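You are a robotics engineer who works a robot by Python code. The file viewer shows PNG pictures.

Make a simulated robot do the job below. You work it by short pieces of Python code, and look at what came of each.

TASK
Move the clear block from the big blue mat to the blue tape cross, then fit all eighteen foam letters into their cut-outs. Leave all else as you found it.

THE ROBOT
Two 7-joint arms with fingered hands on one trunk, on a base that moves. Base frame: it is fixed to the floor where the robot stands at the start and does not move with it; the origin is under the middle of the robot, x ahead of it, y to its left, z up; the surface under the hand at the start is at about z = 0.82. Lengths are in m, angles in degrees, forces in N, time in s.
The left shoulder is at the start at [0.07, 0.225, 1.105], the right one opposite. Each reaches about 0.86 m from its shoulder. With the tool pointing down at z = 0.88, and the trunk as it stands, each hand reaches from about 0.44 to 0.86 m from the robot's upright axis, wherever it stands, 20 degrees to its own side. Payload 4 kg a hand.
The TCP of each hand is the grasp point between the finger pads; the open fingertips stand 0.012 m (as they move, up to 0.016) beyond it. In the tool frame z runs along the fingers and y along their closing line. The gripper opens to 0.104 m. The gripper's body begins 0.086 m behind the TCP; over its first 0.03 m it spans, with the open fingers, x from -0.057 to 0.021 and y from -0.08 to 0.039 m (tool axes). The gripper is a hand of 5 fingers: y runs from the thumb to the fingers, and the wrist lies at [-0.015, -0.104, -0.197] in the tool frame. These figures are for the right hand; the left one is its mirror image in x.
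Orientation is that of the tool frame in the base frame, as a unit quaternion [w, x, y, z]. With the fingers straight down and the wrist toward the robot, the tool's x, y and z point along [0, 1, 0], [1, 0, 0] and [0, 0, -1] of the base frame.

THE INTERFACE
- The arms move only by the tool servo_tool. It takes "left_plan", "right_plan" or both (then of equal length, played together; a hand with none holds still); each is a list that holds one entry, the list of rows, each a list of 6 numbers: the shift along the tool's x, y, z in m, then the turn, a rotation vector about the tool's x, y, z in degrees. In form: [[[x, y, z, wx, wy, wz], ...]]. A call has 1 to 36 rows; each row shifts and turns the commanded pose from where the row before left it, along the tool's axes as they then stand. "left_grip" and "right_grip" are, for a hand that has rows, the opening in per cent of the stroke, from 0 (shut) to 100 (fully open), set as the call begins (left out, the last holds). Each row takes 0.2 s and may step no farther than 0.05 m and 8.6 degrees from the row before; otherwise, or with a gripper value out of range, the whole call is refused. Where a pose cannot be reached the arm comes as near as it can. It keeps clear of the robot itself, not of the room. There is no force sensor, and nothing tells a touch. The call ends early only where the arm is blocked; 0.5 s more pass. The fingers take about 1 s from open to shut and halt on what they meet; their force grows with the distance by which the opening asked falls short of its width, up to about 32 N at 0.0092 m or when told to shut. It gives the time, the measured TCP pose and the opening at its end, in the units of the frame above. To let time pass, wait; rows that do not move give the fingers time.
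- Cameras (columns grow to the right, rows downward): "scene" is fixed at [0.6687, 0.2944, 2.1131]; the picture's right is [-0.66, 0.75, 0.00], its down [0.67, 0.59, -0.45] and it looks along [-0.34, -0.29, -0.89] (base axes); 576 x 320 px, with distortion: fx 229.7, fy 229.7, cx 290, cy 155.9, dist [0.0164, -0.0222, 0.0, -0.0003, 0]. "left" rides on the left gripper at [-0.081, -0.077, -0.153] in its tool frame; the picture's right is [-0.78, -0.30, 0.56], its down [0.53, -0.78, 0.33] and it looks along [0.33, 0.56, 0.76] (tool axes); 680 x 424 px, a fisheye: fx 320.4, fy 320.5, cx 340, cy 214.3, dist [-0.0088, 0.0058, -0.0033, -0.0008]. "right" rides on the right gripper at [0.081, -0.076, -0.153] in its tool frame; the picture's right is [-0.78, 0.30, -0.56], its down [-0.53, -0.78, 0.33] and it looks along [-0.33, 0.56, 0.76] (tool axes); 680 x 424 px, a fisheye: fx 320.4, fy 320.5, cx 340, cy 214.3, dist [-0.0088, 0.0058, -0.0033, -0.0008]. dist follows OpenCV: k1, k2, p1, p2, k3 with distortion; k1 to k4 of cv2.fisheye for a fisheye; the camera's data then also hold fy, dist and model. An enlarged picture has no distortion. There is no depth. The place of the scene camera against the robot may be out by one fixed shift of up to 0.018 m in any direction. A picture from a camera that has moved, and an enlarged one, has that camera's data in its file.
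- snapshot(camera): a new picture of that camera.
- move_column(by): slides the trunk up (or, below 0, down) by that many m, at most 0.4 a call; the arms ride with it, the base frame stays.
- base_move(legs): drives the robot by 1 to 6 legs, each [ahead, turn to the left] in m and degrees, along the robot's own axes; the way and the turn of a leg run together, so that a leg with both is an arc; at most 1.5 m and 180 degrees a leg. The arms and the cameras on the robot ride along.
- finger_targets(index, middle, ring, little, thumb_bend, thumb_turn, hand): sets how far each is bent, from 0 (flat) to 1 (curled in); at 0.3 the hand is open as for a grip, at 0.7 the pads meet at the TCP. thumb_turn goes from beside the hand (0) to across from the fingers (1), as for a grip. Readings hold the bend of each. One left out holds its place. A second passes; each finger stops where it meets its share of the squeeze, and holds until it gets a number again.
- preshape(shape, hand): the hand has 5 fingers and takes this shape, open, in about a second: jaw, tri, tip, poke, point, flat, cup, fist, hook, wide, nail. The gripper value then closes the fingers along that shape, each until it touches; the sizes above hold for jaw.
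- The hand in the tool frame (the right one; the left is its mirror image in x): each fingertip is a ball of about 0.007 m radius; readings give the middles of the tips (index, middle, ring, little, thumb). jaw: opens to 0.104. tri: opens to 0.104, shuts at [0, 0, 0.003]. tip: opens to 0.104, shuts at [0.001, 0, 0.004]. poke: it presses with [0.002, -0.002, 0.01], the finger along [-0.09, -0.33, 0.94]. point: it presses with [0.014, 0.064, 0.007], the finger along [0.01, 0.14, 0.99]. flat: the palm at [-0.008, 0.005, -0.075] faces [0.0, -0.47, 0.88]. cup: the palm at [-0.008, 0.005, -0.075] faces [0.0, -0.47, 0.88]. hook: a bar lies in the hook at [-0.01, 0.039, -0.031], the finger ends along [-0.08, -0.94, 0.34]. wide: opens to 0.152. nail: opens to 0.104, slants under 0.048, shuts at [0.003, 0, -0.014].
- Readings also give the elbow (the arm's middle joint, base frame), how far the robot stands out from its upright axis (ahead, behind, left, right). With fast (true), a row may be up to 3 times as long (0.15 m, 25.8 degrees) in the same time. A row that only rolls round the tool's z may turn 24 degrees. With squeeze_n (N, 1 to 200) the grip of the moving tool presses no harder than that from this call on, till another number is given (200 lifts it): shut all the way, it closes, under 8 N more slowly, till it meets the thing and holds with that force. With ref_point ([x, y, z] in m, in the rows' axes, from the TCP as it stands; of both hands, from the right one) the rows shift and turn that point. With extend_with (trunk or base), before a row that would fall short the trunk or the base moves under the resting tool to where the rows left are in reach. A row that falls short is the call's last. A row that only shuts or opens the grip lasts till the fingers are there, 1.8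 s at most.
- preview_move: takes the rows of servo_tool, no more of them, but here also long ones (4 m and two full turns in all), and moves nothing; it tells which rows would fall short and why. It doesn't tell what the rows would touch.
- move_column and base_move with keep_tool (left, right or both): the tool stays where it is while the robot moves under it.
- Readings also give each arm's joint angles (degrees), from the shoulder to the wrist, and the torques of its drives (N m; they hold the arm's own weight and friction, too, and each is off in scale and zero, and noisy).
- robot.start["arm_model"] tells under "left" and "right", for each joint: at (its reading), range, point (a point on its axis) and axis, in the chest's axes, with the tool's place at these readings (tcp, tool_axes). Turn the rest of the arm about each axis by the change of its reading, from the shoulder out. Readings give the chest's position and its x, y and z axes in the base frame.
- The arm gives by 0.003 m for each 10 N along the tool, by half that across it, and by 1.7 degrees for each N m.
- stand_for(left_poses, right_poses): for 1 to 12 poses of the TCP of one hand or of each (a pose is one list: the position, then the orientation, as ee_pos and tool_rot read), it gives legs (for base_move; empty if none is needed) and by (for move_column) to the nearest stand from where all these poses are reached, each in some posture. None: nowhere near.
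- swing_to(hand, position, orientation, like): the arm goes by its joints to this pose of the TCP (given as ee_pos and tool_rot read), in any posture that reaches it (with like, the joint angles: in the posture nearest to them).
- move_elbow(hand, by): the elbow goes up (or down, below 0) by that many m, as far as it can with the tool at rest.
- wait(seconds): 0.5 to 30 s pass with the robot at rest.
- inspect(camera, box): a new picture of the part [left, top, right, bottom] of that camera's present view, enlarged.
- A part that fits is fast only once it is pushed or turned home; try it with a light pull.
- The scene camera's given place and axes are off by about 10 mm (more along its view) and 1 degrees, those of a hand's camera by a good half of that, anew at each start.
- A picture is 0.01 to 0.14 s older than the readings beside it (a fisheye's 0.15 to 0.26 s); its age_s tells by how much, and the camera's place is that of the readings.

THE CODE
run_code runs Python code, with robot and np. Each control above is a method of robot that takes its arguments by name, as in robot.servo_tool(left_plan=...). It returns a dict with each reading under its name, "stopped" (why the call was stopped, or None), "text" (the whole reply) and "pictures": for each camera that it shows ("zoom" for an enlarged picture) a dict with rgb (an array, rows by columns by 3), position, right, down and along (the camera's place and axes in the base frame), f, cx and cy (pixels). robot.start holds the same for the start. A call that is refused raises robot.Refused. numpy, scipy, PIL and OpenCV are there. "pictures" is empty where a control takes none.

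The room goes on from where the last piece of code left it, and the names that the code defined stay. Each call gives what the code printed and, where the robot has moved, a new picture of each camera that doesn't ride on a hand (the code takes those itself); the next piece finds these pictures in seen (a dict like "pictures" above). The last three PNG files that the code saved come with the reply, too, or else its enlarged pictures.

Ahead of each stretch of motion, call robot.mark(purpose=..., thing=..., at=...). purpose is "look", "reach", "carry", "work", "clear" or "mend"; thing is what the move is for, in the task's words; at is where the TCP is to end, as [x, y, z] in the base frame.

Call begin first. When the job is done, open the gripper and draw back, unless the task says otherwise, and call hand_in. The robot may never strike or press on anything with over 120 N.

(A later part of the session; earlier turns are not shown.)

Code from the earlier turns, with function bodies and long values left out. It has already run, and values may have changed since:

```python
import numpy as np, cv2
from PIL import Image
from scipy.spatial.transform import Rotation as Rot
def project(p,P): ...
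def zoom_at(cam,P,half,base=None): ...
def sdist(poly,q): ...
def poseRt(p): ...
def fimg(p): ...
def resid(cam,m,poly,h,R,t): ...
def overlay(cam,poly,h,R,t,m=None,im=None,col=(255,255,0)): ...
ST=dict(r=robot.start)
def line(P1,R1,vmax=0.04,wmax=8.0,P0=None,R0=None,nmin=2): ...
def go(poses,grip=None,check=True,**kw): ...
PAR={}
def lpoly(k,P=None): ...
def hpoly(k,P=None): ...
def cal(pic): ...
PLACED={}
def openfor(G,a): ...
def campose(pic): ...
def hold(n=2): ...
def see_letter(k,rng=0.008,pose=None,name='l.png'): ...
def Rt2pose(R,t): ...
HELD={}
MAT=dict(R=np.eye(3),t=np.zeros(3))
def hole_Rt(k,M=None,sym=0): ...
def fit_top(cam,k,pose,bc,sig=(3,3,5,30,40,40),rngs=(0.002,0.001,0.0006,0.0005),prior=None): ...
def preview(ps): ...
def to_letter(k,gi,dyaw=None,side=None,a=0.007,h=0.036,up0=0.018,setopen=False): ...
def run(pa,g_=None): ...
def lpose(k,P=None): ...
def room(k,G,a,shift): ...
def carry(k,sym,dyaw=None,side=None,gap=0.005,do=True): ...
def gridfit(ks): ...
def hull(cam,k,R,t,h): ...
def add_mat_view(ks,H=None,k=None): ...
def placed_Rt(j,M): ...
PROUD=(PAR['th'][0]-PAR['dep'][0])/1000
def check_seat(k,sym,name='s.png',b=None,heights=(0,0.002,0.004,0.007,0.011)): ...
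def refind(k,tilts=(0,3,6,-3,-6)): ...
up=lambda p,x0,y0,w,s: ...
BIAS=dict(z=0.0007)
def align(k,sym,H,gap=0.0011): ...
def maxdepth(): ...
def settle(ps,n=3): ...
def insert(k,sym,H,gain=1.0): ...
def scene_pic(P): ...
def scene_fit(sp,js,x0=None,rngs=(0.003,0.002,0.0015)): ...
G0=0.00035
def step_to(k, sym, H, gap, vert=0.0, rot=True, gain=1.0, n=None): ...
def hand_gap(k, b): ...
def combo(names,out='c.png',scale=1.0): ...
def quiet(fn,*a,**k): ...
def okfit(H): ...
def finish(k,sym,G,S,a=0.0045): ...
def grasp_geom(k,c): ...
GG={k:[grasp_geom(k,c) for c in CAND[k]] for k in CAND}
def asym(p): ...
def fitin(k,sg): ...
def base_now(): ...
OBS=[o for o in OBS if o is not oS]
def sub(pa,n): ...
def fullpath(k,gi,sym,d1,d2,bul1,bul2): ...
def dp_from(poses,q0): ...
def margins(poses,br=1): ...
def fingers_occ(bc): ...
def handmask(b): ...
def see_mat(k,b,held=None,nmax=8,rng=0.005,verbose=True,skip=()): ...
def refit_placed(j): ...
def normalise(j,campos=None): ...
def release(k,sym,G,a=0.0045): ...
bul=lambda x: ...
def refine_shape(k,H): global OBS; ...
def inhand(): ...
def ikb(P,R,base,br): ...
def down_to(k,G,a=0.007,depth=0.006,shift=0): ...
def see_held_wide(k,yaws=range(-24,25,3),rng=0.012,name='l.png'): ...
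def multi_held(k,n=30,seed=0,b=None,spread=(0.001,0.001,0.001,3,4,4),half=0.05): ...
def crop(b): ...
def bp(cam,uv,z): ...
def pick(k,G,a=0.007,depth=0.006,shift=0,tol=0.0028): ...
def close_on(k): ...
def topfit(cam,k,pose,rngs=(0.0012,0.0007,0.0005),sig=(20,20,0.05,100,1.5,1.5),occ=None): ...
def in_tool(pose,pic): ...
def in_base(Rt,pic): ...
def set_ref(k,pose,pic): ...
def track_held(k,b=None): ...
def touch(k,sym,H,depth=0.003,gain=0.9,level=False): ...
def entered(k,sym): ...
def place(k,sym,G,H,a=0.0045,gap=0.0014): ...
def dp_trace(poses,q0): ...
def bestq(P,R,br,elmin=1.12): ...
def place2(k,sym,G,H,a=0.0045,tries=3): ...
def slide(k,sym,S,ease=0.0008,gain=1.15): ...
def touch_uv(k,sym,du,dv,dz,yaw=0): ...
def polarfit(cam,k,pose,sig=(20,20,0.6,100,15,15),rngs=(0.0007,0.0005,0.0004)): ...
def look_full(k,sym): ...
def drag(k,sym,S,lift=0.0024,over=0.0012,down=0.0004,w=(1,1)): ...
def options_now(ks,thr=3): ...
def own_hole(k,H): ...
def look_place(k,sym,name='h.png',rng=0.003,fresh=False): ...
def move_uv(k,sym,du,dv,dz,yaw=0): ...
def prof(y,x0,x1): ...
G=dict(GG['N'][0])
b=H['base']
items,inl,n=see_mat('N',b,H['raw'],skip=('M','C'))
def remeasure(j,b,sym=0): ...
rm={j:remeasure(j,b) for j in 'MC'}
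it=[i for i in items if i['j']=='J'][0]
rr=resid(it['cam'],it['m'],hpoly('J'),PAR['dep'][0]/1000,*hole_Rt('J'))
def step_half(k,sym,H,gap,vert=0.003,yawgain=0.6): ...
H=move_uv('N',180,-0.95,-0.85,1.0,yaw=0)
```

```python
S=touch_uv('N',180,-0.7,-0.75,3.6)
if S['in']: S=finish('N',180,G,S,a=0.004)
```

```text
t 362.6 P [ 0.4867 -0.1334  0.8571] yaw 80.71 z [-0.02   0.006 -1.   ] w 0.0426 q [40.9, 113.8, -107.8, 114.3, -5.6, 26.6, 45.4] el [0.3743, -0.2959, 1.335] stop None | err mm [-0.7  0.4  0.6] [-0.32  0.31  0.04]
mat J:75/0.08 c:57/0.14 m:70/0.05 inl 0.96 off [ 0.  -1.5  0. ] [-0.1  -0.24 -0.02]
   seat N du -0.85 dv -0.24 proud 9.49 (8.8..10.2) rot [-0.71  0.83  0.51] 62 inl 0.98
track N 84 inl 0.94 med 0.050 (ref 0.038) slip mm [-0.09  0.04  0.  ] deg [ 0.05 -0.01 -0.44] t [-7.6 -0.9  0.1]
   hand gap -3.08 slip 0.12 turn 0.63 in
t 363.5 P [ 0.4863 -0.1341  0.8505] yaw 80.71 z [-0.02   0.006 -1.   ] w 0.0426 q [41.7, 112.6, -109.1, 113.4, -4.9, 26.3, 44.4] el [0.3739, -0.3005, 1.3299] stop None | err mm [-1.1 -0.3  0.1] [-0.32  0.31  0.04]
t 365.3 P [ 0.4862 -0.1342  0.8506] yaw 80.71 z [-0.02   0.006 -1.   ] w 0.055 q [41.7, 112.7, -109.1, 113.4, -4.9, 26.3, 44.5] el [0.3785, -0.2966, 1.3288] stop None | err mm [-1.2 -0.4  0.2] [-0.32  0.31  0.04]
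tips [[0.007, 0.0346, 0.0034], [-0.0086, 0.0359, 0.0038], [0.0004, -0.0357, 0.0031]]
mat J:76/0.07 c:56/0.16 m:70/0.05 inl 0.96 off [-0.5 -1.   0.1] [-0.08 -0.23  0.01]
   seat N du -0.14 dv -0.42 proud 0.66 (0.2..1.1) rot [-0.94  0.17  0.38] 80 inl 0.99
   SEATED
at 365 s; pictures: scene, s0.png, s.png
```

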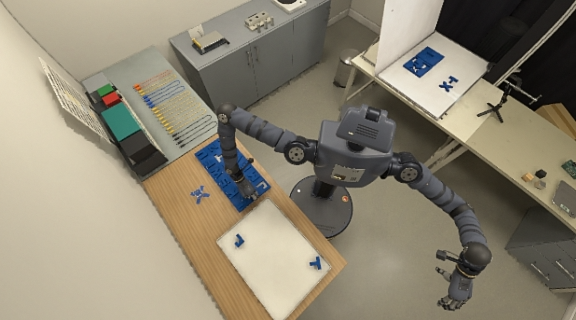

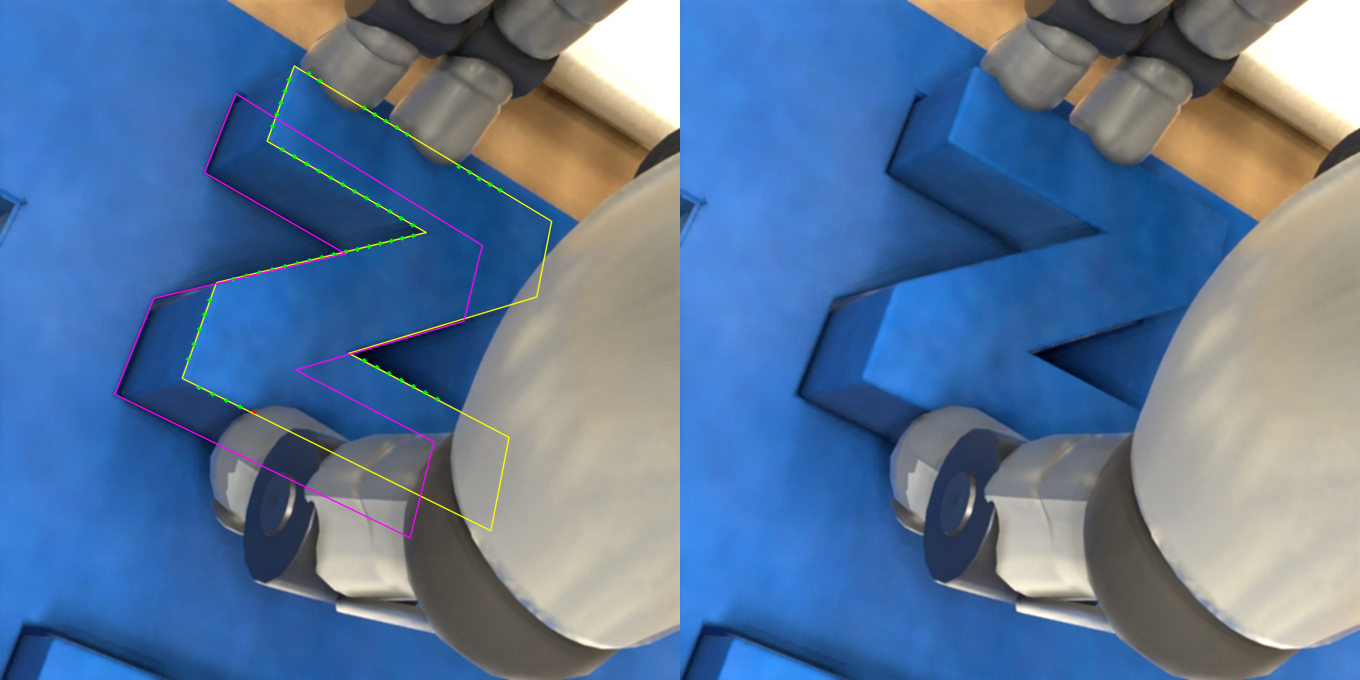

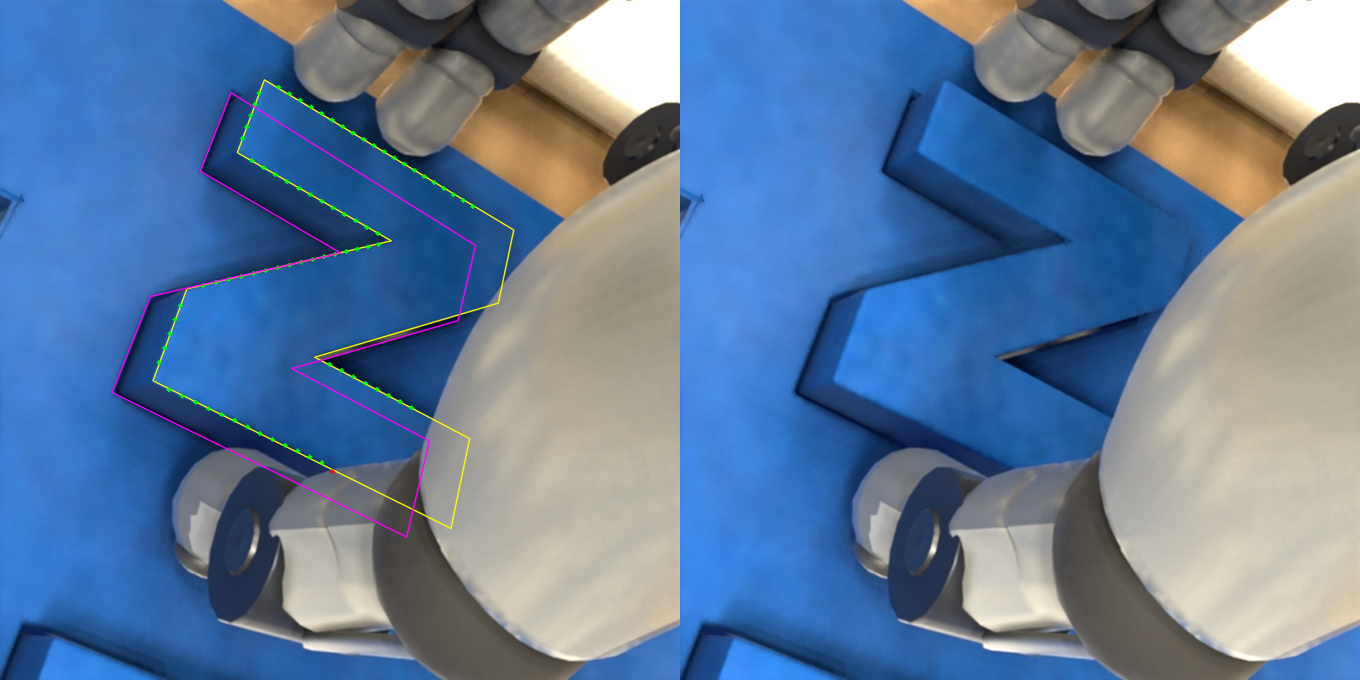

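```python
def mkG(k,g,c,w):
    g=np.radians(g); return dict(g=g,c=np.array(c)*0.001,w=w*0.001,wmax=w*0.001,ex=np.array([-np.sin(g),np.cos(g)]),ey=np.array([np.cos(g),np.sin(g)]),ys=np.array([1,1,-1])*(w/2000+0.007),cand=(round(np.degrees(g)),0,0))
print(GG['J'][0],GG['T'][0],GG['T'][3])
if len(GG['J'])==2: GG['J'].append(mkG('J',270,(12.0,-0.1),50.2))
options_now('TJ')
```

```text
{'g': np.float64(3.141592653589793), 'c': array([-7.50e-05, -1.25e-02]), 'w': np.float64(0.044149999999998225), 'wmax': np.float64(0.04424999999999823), 'ex': array([-1.2246468e-16, -1.0000000e+00]), 'ey': array([-1.0000000e+00,  1.2246468e-16]), 'ys': array([ 0.029125,  0.029025, -0.029075]), 'cand': (180, 0, -12.5)} {'g': np.float64(1.5707963267948966), 'c': array([-9.18485099e-21, -1.50000000e-04]), 'w': np.float64(0.05129999999999843), 'wmax': np.float64(0.05129999999999843), 'ex': array([-1.000000e+00,  6.123234e-17]), 'ey': array([6.123234e-17, 1.000000e+00]), 'ys': array([ 0.03265,  0.03265, -0.03265]), 'cand': (90, 0, 0)} {'g': np.float64(3.141592653589793), 'c': array([ 5.e-05, -1.e-02]), 'w': np.float64(0.016099999999997422), 'wmax': np.float64(0.016099999999997422), 'ex': array([-1.2246468e-16, -1.0000000e+00]), 'ey': array([-1.0000000e+00,  1.2246468e-16]), 'ys': array([ 0.01505,  0.01505, -0.01505]), 'cand': (180, 0, -10)}
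T 0 g 90 sym 0 d1 58 d2 -147 [(0, 8), (0.06, 19), (0.12, 28)] mat room 1.6
T 3 g 180 sym 0 d1 148 d2 -147 [(0, 20), (0.06, 20), (0.12, 20)] mat room 24.7
J 0 g 180 sym 0 d1 -85 d2 87 [(0, -99), (0.06, -99), (0.12, -99)] mat room 4.2
J 2 g 270 sym 0 d1 5 d2 87 [(0, 19), (0.06, 19), (0.12, 19)] mat room 0.6
at 365 s; pictures: scene
```

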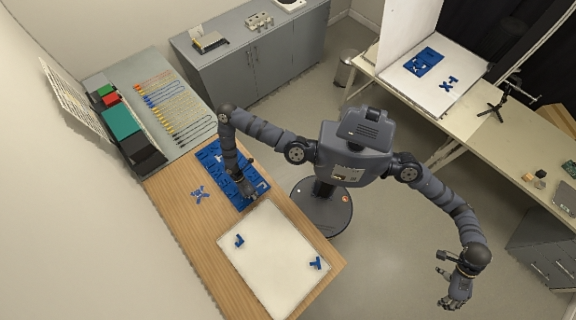

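```python
G=to_letter('T',0,dyaw=58,a=0.006,side=bul(0.04))
pose,pic,s,inl=see_letter('T'); print(room('T',G,0.006,0),ST['open'],openfor(G,0.0065))
if s>0.22 and inl>0.8:
    e=down_to('T',G,a=0.0065,depth=0.006); print(e, ST['R'].T@e)
```

```text
room on tray [('rim', np.float64(5.2)), ('rim', np.float64(10.1)), ('J', np.float64(329.1))]
17 rows
t 368.8 P [0.5357 0.3605 0.882 ] yaw 138.93 z [-0.004  0.005 -1.   ] w 0.055 q [43.5, 26.4, -52.1, 89.3, -98.3, 81.6, 117.5] el [0.536, 0.0097, 1.0423] stop None | err mm [-1.7 -0.9  0.6] [0.27 0.25 0.07]
letter T score 0.28 86 inl 1.00 vs model [ 1.4  2.2  0.6 -1.2 -3.  -4. ]
[(4.5, 'T'), (5.2, 'rim'), (329.1, 'J')] 52.88461538461539 61.226923076921565
letter T score 0.28 86 inl 1.00 vs model [ 1.4  2.2  0.6 -1.3 -2.9 -4.1]
move [  2.7   2.  -36.7] dyaw -0.14
t 370.5 P [0.5384 0.3624 0.8449] yaw 138.93 z [-0.004  0.005 -1.   ] w 0.0624 q [41.6, 25.1, -53.3, 84.2, -99.5, 78.6, 112.7] el [0.5276, 0.0095, 1.032] stop None | err mm [-1.8 -1.   0.2] [0.27 0.25 0.21]
letter T score 0.29 88 inl 1.00 vs model [-0.7  0.3 -0.1  1.9 -0.  -0.4]
move [-1.   0.4  0.5] dyaw -0.12
[-0.0009559   0.00043116  0.00052886] [ 0.00030677  0.00100277 -0.00052886]
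at 371 s; pictures: scene, l.png, l2.png
```

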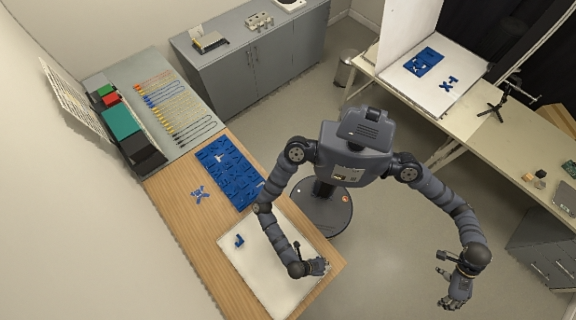

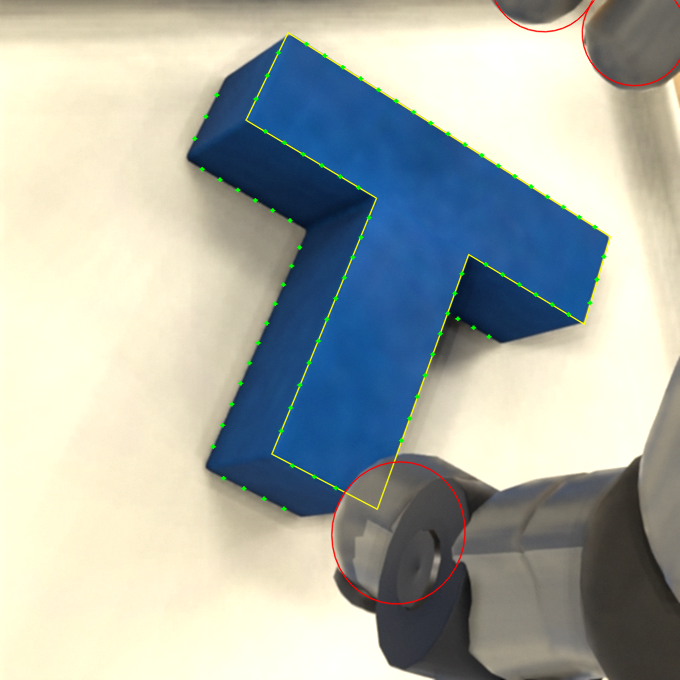

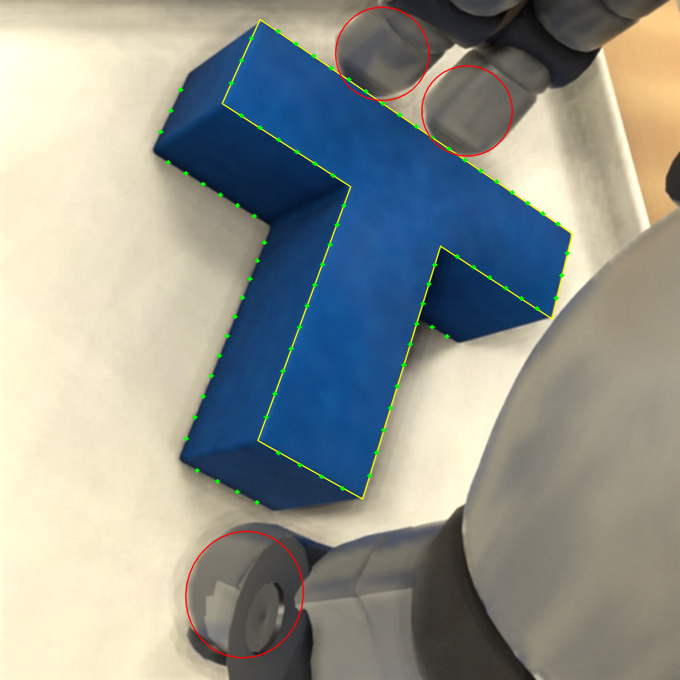

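```python
H=close_on('T')
if H['ok']:
    for b1 in (0.06,0.1,0.14):
        pa=carry('T',0,dyaw=-147,gap=0.007,side=bul(b1),do=False); print(dp_trace(pa,ST['r']['right_joint angles']))
```

```text
t 372.3 P [0.5385 0.3624 0.845 ] yaw 138.93 z [-0.004  0.005 -1.   ] w 0.0453 q [41.6, 25.1, -53.3, 84.2, -99.6, 78.6, 112.7] el [0.5276, 0.0095, 1.032] stop None | err mm [-1.7 -1.   0.3] [0.27 0.25 0.21]
tips [[0.0082, 0.0306, 0.0045], [-0.0098, 0.0295, 0.0043], [-0.0001, -0.0329, 0.0032]]
held T score 0.28 83 inl 1.00 shift mm [ 1.21 -1.48  0.49] deg [-1.27 -0.18 -0.64] t [ 0.6 -0.7 -3.3]
n 442 med 0.035 inl 0.989 step 0.4
n 442 med 0.035 inl 0.989 step 0.01
   outline change 0.07 [59.   51.39]
held T score 0.28 83 inl 1.00 shift mm [ 0.01 -0.05  0.09] deg [-0.02 -0.23 -0.68] t [ 0.7 -0.8 -3.4]
   rise of the corners on closing 0.30..0.78 ok True
25 rows every row is in reach
([53, 51, 43, 36, 31, 26, 23, 20, 19, 19, 19, 19, 19, 19, 19, 19, 19, 19, 19, 19, 19, 19, 19, 19, 19], array([ -46.,   18.,   89.,   82., -106.,   70.,  132.]))
25 rows every row is in reach
([53, 52, 45, 40, 35, 32, 29, 27, 26, 26, 26, 26, 26, 26, 26, 26, 26, 26, 26, 26, 26, 26, 26, 26, 26], array([ -39.,   18.,   94.,   82., -113.,   76.,  130.]))
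26 rows every row is in reach
([53, 53, 48, 44, 41, 38, 36, 35, 34, 34, 34, 34, 32, 31, 31, 29, 29, 29, 29, 29, 29, 29, 29, 29, 29, 29], array([ -36.,   19.,   97.,   82., -116.,   79.,  129.]))
at 372 s; pictures: scene, l.png
```

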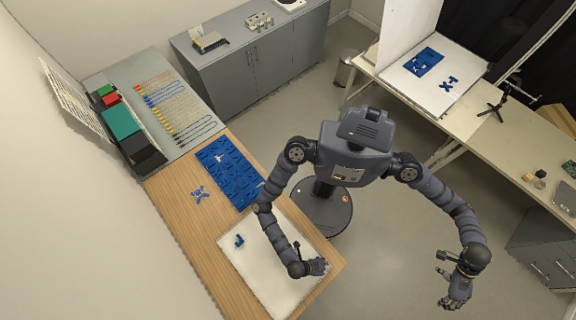

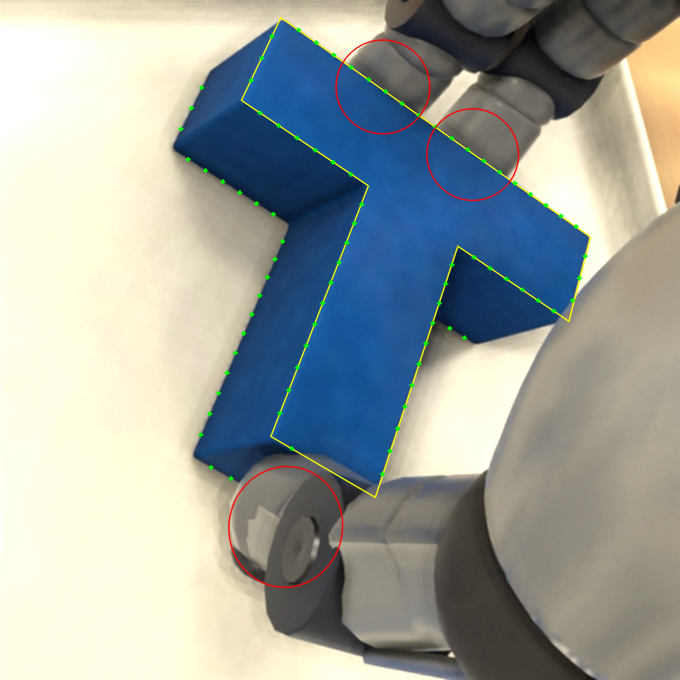

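```python
BIAS['z']=0.0003
H=carry('T',0,dyaw=-147,gap=0.007,side=bul(0.08))
```

```text
25 rows every row is in reach
t 377.4 P [ 0.4501 -0.4501  0.8648] yaw -6.49 z [ 0.014  0.005 -1.   ] w 0.0447 q [77.0, 138.8, -134.7, 83.0, 4.6, 21.5, 83.1] el [0.1965, -0.3041, 1.2911] stop None | err mm [-1.4  0.8  1.8] [ 0.02  0.09 -0.08]
[[0.0084, 0.0301, 0.004], [-0.0092, 0.0285, 0.0038], [-0.0001, -0.0329, 0.0032]]
held T score 0.26 84 inl 0.99 shift mm [-0.08  0.36 -0.  ] deg [ 0.14 -0.49  0.13] t [ 1.  -0.9 -3.4]
mat T:22/0.09 f:25/0.05 h:68/0.15 g:87/0.09 w:55/0.06 v:57/0.13 x:64/0.05 s:76/0.05 inl 0.99 off [-1.4 -2.3  0.1] [-0.21 -0.12  0.16]
   own rim 45 [ 0.09 -0.03]
   bottom vs cut-out: du -1.90 dv -0.54 gap 7.60 (7.4..7.7) rot [-0.21 -0.31  0.01] free -1.12
at 377 s; pictures: scene, h.png, r.png
```

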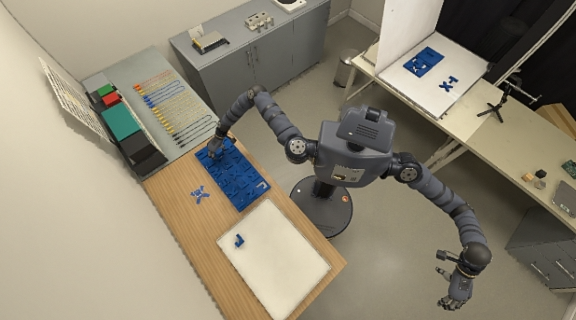

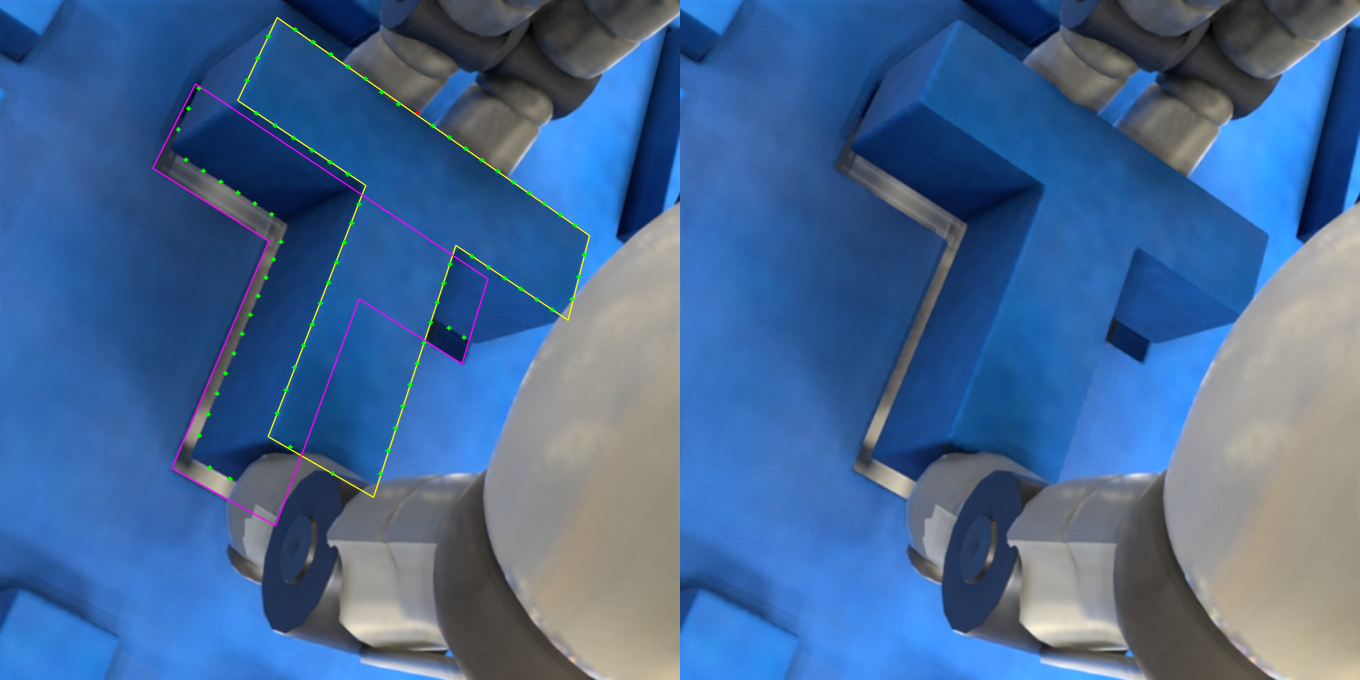

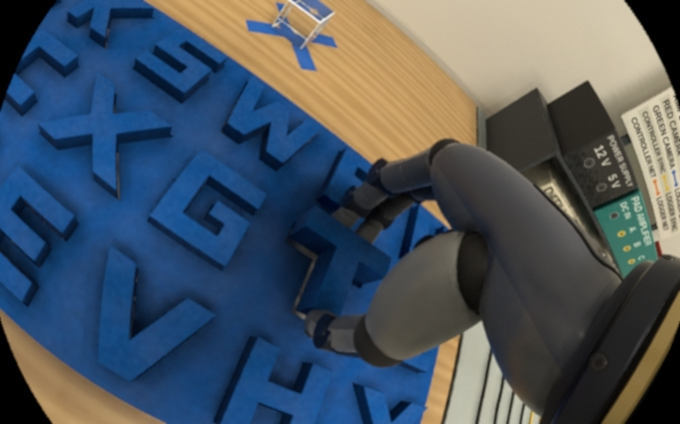

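```python
H['rel']['c']=H['rel']['c']*[0.8,0.7,1]
H=step_half('T',0,H,0.0013)
if H['rel']['free']>0.0001:
    S=touch_uv('T',0,-0.7*H['rel']['c'][0]*1000,-0.7*H['rel']['c'][1]*1000,H['rel']['c'][2]*1000+2.6)
    if S['in']: S=finish('T',0,G,S,a=0.003)
```

```text
move [ 0.18 -1.58 -5.95] [ 0.    0.   -0.01]
t 378.7 P [ 0.4503 -0.4516  0.8587] yaw -6.49 z [ 0.014  0.005 -1.   ] w 0.0447 q [78.3, 138.5, -135.7, 81.8, 4.5, 21.7, 82.7] el [0.1974, -0.3115, 1.2859] stop None | err mm [-1.4  0.9  1.6] [ 0.02  0.09 -0.07]
track T 89 inl 0.96 med 0.039 (ref 0.039) slip mm [ 0.04 -0.01  0.  ] deg [-0.02  0.01 -0.02] t [ 1.  -0.9 -3.4]
   full 158 lower 38 inl 0.98 vs track [-0.01 -0.02 -0.04] [ 0.09  0.04 -0.17]
mat T:13/0.04 f:22/0.07 h:68/0.12 g:87/0.10 w:74/0.10 v:57/0.14 x:64/0.05 s:89/0.08 inl 0.97 off [-0.4 -1.8 -0.1] [-0.12 -0.11  0.09]
   own rim 47 [ 0.06 -0.05]
   bottom vs cut-out: du -0.28 dv -0.70 gap 1.52 (1.3..1.7) rot [-0.06 -0.31  0.23] free -0.04
at 379 s; pictures: scene, h.png
```

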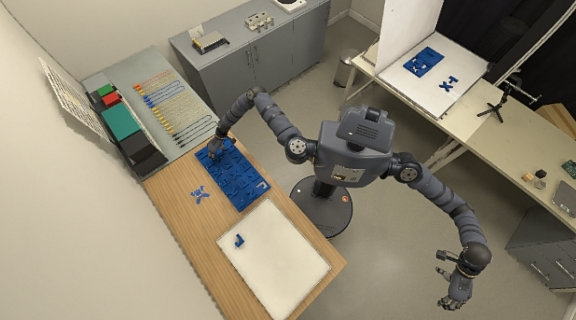

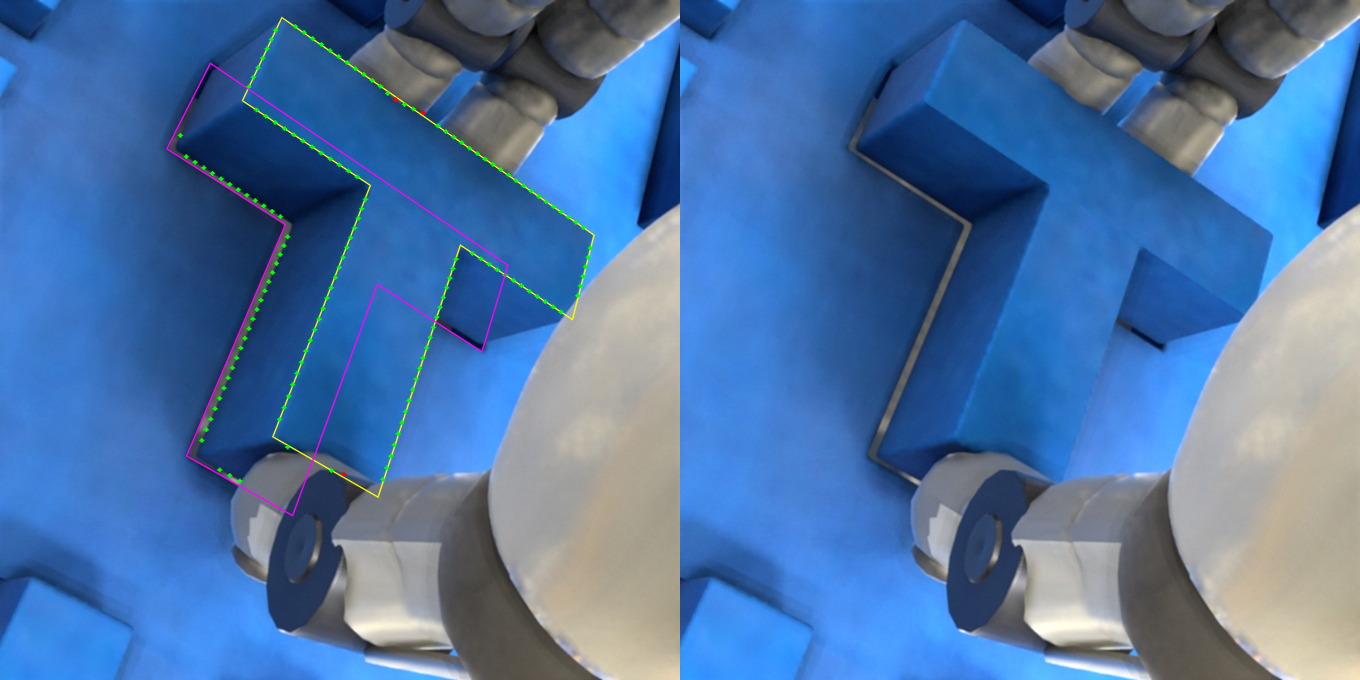

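```python
S=touch_uv('T',0,0.2,0.8,4.2)
if S['in']: S=finish('T',0,G,S,a=0.003)
```

```text
t 380.2 P [ 0.4515 -0.4537  0.8522] yaw -6.49 z [ 0.014  0.005 -1.   ] w 0.0447 q [79.3, 138.1, -136.4, 81.0, 4.5, 21.7, 82.4] el [0.1995, -0.3062, 1.2822] stop None | err mm [-0.9 -0.9 -0.7] [ 0.02  0.09 -0.07]
mat f:26/0.05 h:66/0.13 g:87/0.11 w:74/0.08 v:57/0.17 x:64/0.06 s:89/0.10 inl 0.98 off [-1.9 -2.7 -0.4] [-0.07 -0.07  0.07]
   seat T du 0.02 dv 0.15 proud 8.37 (8.2..8.6) rot [ 0.15 -0.31  0.19] 78 inl 0.97
track T 89 inl 0.97 med 0.038 (ref 0.039) slip mm [ 0.04 -0.02  0.  ] deg [-0.03  0.02 -0.01] t [ 1.  -0.9 -3.4]
   hand gap -3.55 slip 0.01 turn 0.02 in
t 380.9 P [ 0.4511 -0.4531  0.8519] yaw -6.32 z [ 0.011  0.002 -1.   ] w 0.0447 q [79.6, 138.0, -136.6, 81.0, 4.5, 21.5, 82.4] el [0.1989, -0.3099, 1.278] stop None | err mm [-1.3 -0.3  1.4] [-0.14  0.26  0.09]
t 382.7 P [ 0.4512 -0.4531  0.8518] yaw -6.33 z [ 0.014  0.002 -1.   ] w 0.0588 q [79.6, 138.0, -136.6, 80.9, 4.5, 21.6, 82.3] el [0.1989, -0.3099, 1.278] stop None | err mm [-1.2 -0.3  1.3] [-0.15  0.1   0.09]
tips [[0.009, 0.0369, 0.0047], [-0.0074, 0.0353, 0.0036], [0.0, -0.0384, 0.003]]
mat h:62/0.11 g:87/0.08 w:74/0.09 v:57/0.16 x:64/0.05 s:89/0.06 inl 1.00 off [-0.4 -3.2 -0.8] [-0.07 -0.14  0.05]
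   seat T du 0.07 dv -0.07 proud 0.64 (0.4..0.8) rot [-0.24  0.19  0.2 ] 84 inl 0.99
   SEATED
at 383 s; pictures: scene, s0.png, s.png
```

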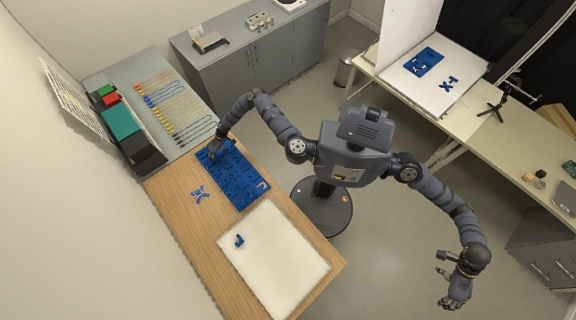

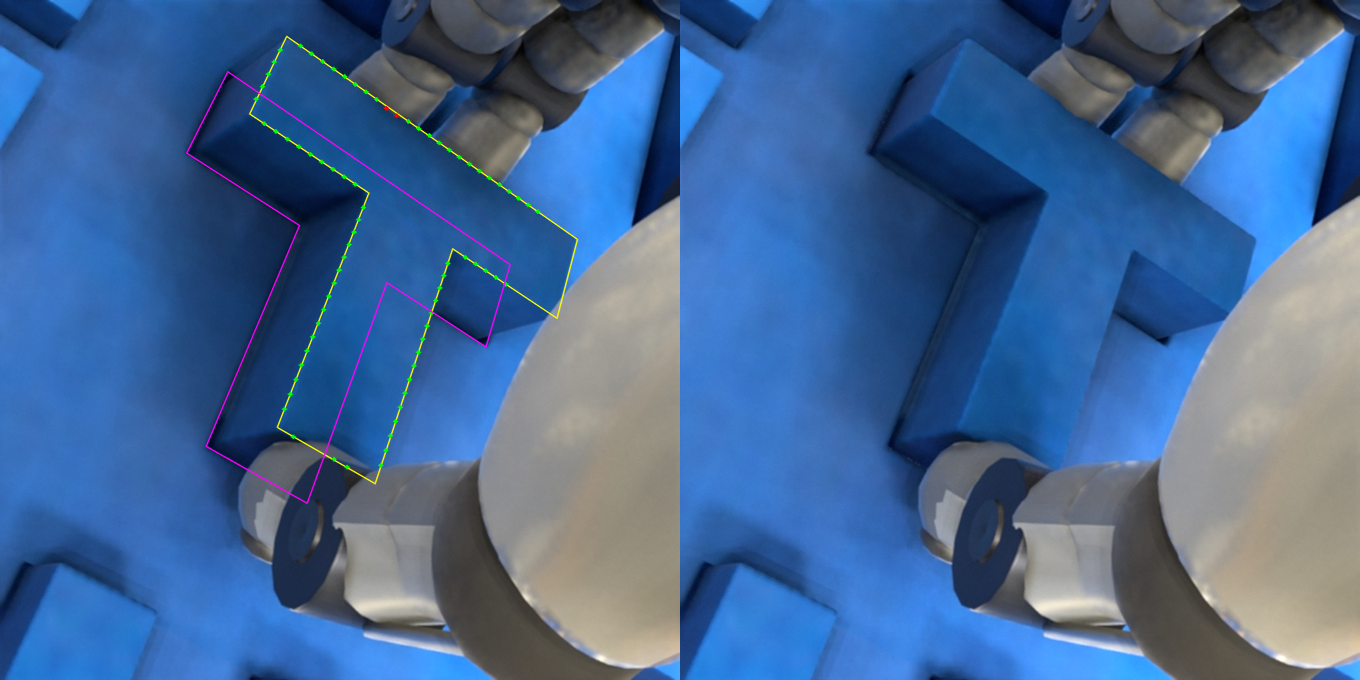

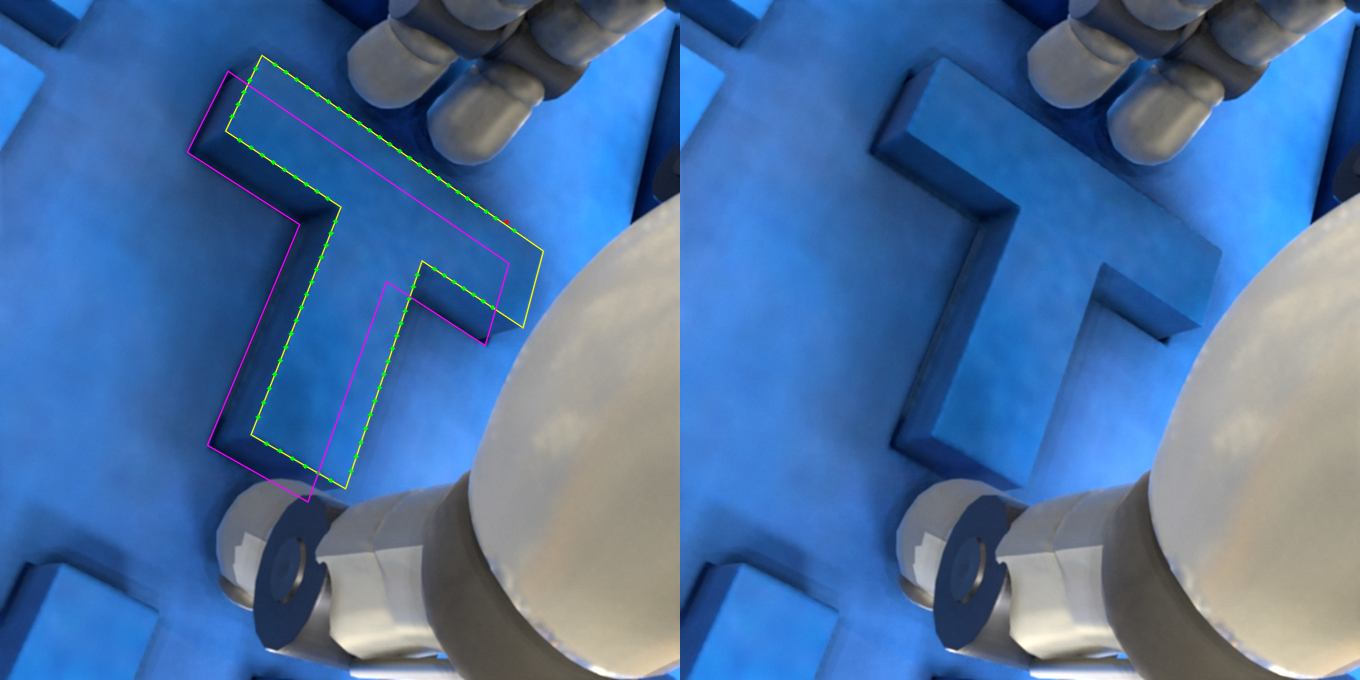

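```python
options_now('J')
b=S['base']; CHK={}
def heights_from(b,js):
    bc=cal(b); HM=handmask(b)
    for j in js:
        uv=project(bc,hole_Rt(j)[1])
        if not(25<uv[0]<600 and 10<uv[1]<420 and np.hypot(uv[0]-340,uv[1]-214)<305) or min(sdist(p,uv) for p in HM)<0: continue
        try: (R_,c),_=remeasure(j,b); CHK.setdefault(j,[]).append(round((c[2]-PROUD)*1000,2))
        except Exception as e: print(j,'-',e)
heights_from(b,'GWVXSHEKFYC')
Image.fromarray(b['rgb']).save('r.png')
```

```text
J 0 g 180 sym 0 d1 2 d2 87 [(0, -99), (0.06, -99), (0.12, -99)] mat room 4.2
J 2 g 270 sym 0 d1 92 d2 87 [(0, 10), (0.06, 11), (0.12, 11)] mat room 0.6
G du 0.38 dv -0.72 proud 0.46 [-0.56 -0.13  0.04] 135 inl 1.00 was [ 0.22 -0.54  9.84] 0.04
W du 0.37 dv 0.00 proud 0.44 [-0.27  0.07  0.07] 112 inl 0.97 was [0.3  0.53 9.68] 0.13
V du -0.25 dv 0.38 proud 0.19 [-0.26 -0.07 -0.11] 87 inl 1.00 was [-0.16  0.43  9.36] -0.17
X du -0.21 dv -0.49 proud 0.51 [-0.07 -0.05 -0.15] 102 inl 1.00 was [-0.32 -0.35 10.04] -0.22
S du 0.27 dv -0.14 proud 0.27 [ 0.28 -0.19 -0.42] 135 inl 0.99 was [2.300e-01 1.000e-02 1.004e+01] -0.22
H du 0.25 dv 0.54 proud 0.52 [-0.85  0.08 -0.17] 102 inl 0.99 was [ 0.48  0.4  10.04] 0.04
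at 383 s; pictures: scene, r.png
```

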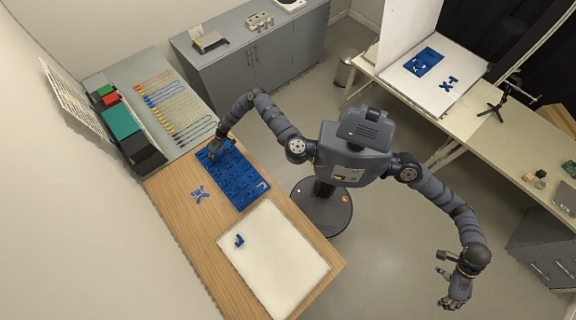

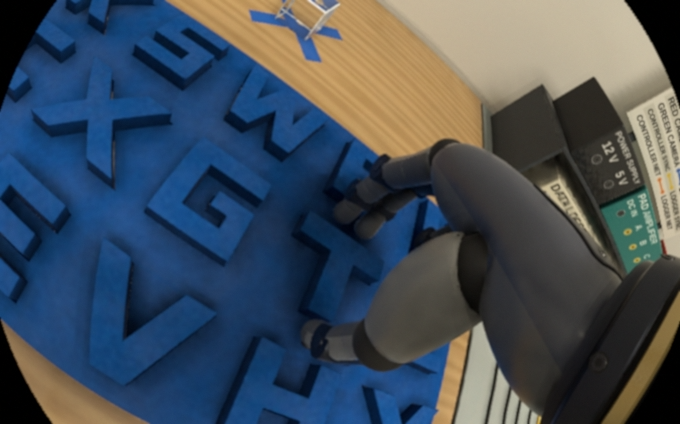

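```python
G=GG['J'][0]; a_=(ST['open']+0.6)/100*0.104/2-G['wmax']/2; print(a_,room('J',G,a_,0))
G=to_letter('J',0,dyaw=2,a=a_)
pose,pic,s,inl=see_letter('J'); print(ST['r']['text'][-330:-200])
if s>0.22 and inl>0.75:
    e=down_to('J',G,a=a_,depth=0.006); print(e, ST['R'].T@e)
```

```text
0.00778700000000089 [(6.3, 'J'), (29.9, 'rim')]
room on tray [('rim', np.float64(29.9)), ('rim', np.float64(37.7))]
18 rows
t 386.7 P [0.7128 0.0041 0.8802] yaw -4.62 z [-0.007 -0.004 -1.   ] w 0.0588 q [62.1, 84.2, -95.3, 116.3, 29.0, -57.9, 94.3] el [0.4927, -0.2464, 1.2302] stop None | err mm [-3.5 -0.4 -1.2] [-0.23  0.41 -0.18]
letter J score 0.26 79 inl 0.97 vs model [ 1.1  0.8 -1.7  1.8 -3.   3.6]
.2464, 1.2302]
right joints allow a turn about the tool's z of: [110.0, -40.0]
trunk travel left (down, up): [-0.75, 0.19]
robot x
letter J score 0.26 79 inl 0.97 vs model [ 1.1  0.8 -1.7  1.7 -3.1  3.4]
move [  4.    0.2 -35.4] dyaw 0.22
t 388.4 P [0.7186 0.0046 0.8447] yaw -3.97 z [-0.004 -0.004 -1.   ] w 0.0588 q [58.7, 80.6, -96.5, 111.3, 24.9, -54.4, 97.7] el [0.5033, -0.2364, 1.2159] stop None | err mm [-1.6 -0.1 -1.2] [-0.23  0.25  0.24]
letter J score 0.23 69 inl 1.00 vs model [-0.4 -0.7  0.4 -4.2  0.6 -4.6]
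move [-0.7 -0.3 -0.5] dyaw -0.43
[-0.00072213 -0.0002915  -0.00054904] [-0.00034376 -0.00069877  0.00054904]
at 388 s; pictures: scene, l.png, l2.png
```

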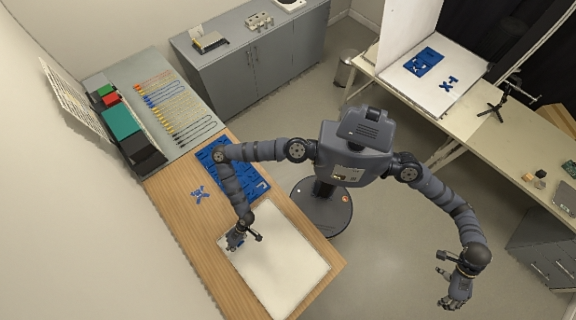

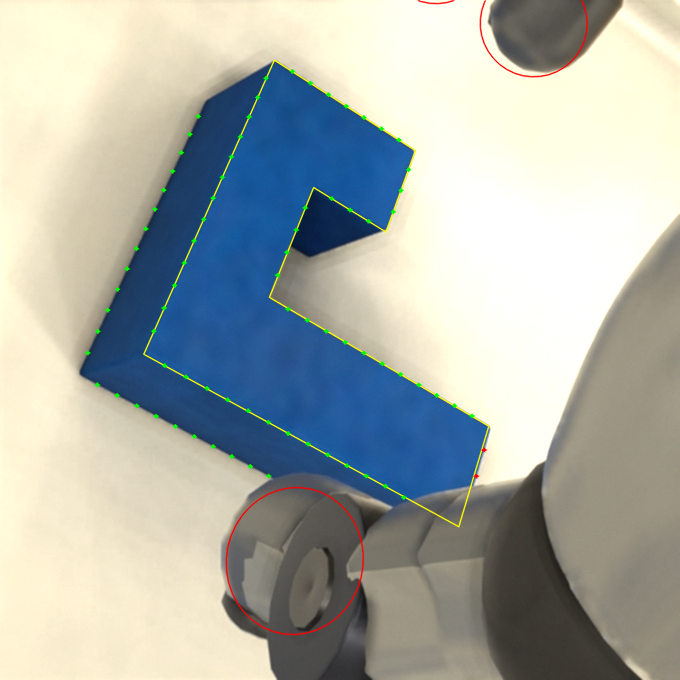

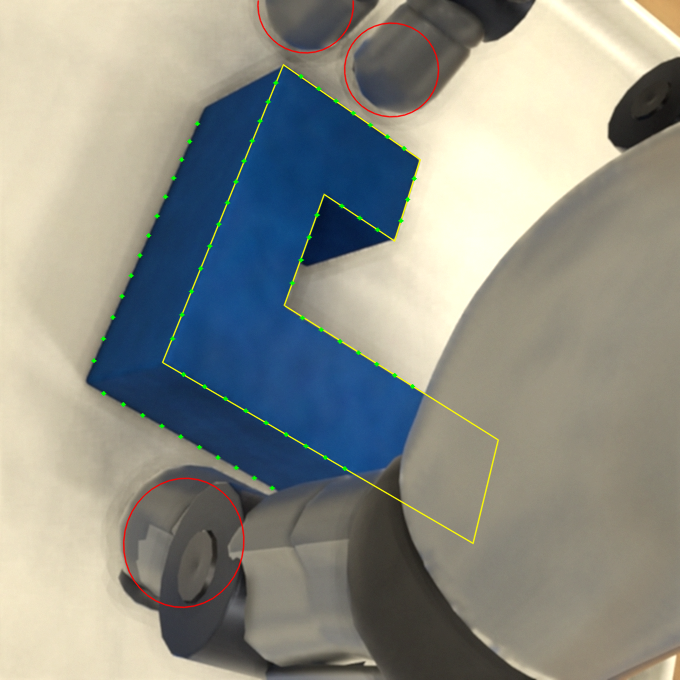

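```python
H=close_on('J')
if H['ok']:
    for b1 in (0.0,0.05):
        pa=carry('J',0,dyaw=87,gap=0.007,side=bul(b1),do=False); print(dp_trace(pa,ST['r']['right_joint angles']))
        print(preview(pa+[(pa[-1][0]-[0,0,0.016],pa[-1][1])]))
print(np.round(lpoly('J')*1000,2)); print(np.round(hpoly('J')*1000,2))
```

```text
t 390.4 P [0.7187 0.0046 0.8449] yaw -3.97 z [-0.004 -0.004 -1.   ] w 0.0383 q [58.7, 80.6, -96.5, 111.3, 24.9, -54.5, 97.7] el [0.5033, -0.2364, 1.2159] stop None | err mm [-1.5 -0.1 -1. ] [-0.23  0.25  0.24]
tips [[0.0076, 0.0254, 0.0042], [-0.009, 0.0248, 0.0042], [0.0003, -0.03, 0.0038]]
held J score 0.21 55 inl 0.98 shift mm [-1.96 -0.19 -0.21] deg [-0.56  0.28 -0.18] t [-13.2  -2.8  -1.5]
n 562 med 0.041 inl 0.972 step 0.08
n 562 med 0.042 inl 0.973 step 0.0
   outline change 0.02 [44.73 50.39]
held J score 0.21 55 inl 0.98 shift mm [ 0.02 -0.02 -0.04] deg [ 0.01  0.29 -0.18] t [-13.2  -2.8  -1.4]
   rise of the corners on closing -0.48..-0.05 ok True
17 rows every row is in reach
([30, 26, 21, 17, 15, 13, 12, 12, 12, 12, 12, 12, 12, 12, 12, 12, 12], array([  63.,  127., -129.,  126.,  142.,  -24., -118.]))
every row is in reach
17 rows every row is in reach
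([30, 27, 25, 24, 22, 21, 20, 20, 19, 18, 17, 16, 16, 16, 16, 16, 16], array([  63.,  127., -129.,  126.,  142.,  -24., -118.]))
every row is in reach
[[ 21.9  -25.37]
 [ 22.42  24.91]
 [  8.27  25.02]
 [  7.74 -12.64]
 [ -8.9  -12.48]
 [ -8.78   0.11]
 [-22.15   0.19]
 [-22.31 -24.96]]
[[ 22.74 -26.08]
 [ 23.08  25.62]
 [  7.72  25.73]
 [  7.03 -11.76]
 [ -8.11 -11.64]
 [ -8.01   0.97]
 [-23.08   1.06]
 [-23.15 -25.85]]
at 390 s; pictures: scene, l.png
```

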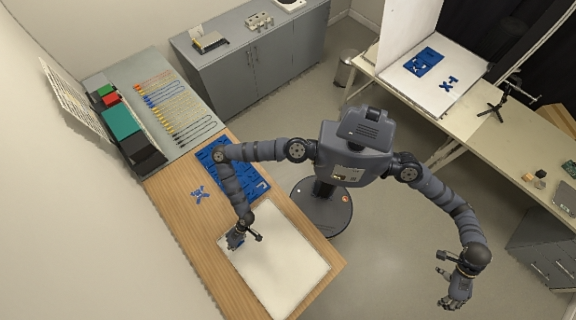

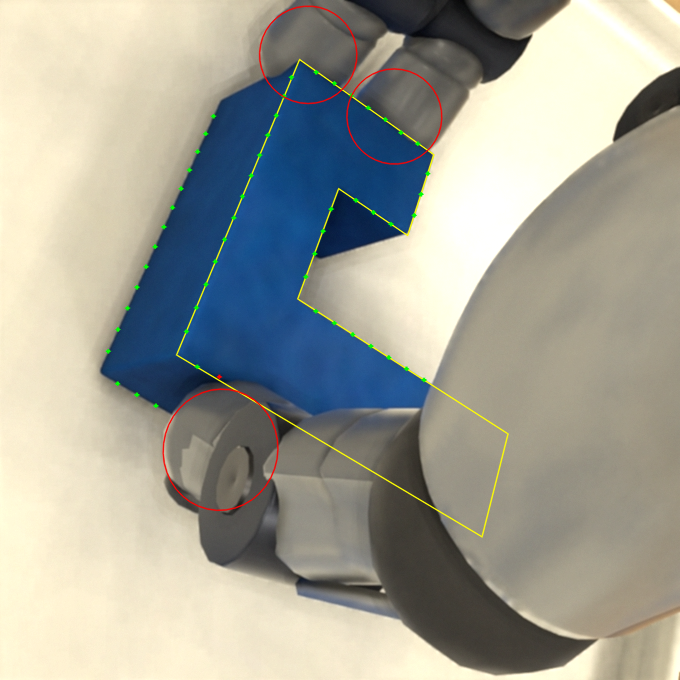

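```python
BIAS['z']=0.0
H=carry('J',0,dyaw=87,gap=0.007,side=bul(0.03))
```

```text
17 rows every row is in reach
t 393.9 P [ 0.404  -0.1218  0.8651] yaw 83.00 z [ 0.007 -0.012 -1.   ] w 0.0382 q [36.9, 118.8, -116.7, 126.2, 12.3, 19.8, 16.0] el [0.3568, -0.2938, 1.3619] stop None | err mm [-2.2 -0.6  0.2] [-0.22  0.01 -0.15]
[[0.0076, 0.0254, 0.0042], [-0.009, 0.0248, 0.0042], [0.0003, -0.03, 0.0038]]
held J score 0.20 52 inl 0.98 shift mm [ 0.08 -0.02 -0.34] deg [ 0.29 -0.15  0.23] t [-13.3  -2.8  -1.1]
mat J:17/0.06 m:57/0.03 l:45/0.05 inl 1.00 off [-1.  -0.3  0.3] [ 0.21 -0.04 -0.13]
   own rim 36 [ 0.15 -0.02]
   bottom vs cut-out: du 1.46 dv -1.15 gap 6.57 (6.4..6.8) rot [-0.22 -0.39  0.17] free -0.79
at 394 s; pictures: scene, h.png, r.png
```

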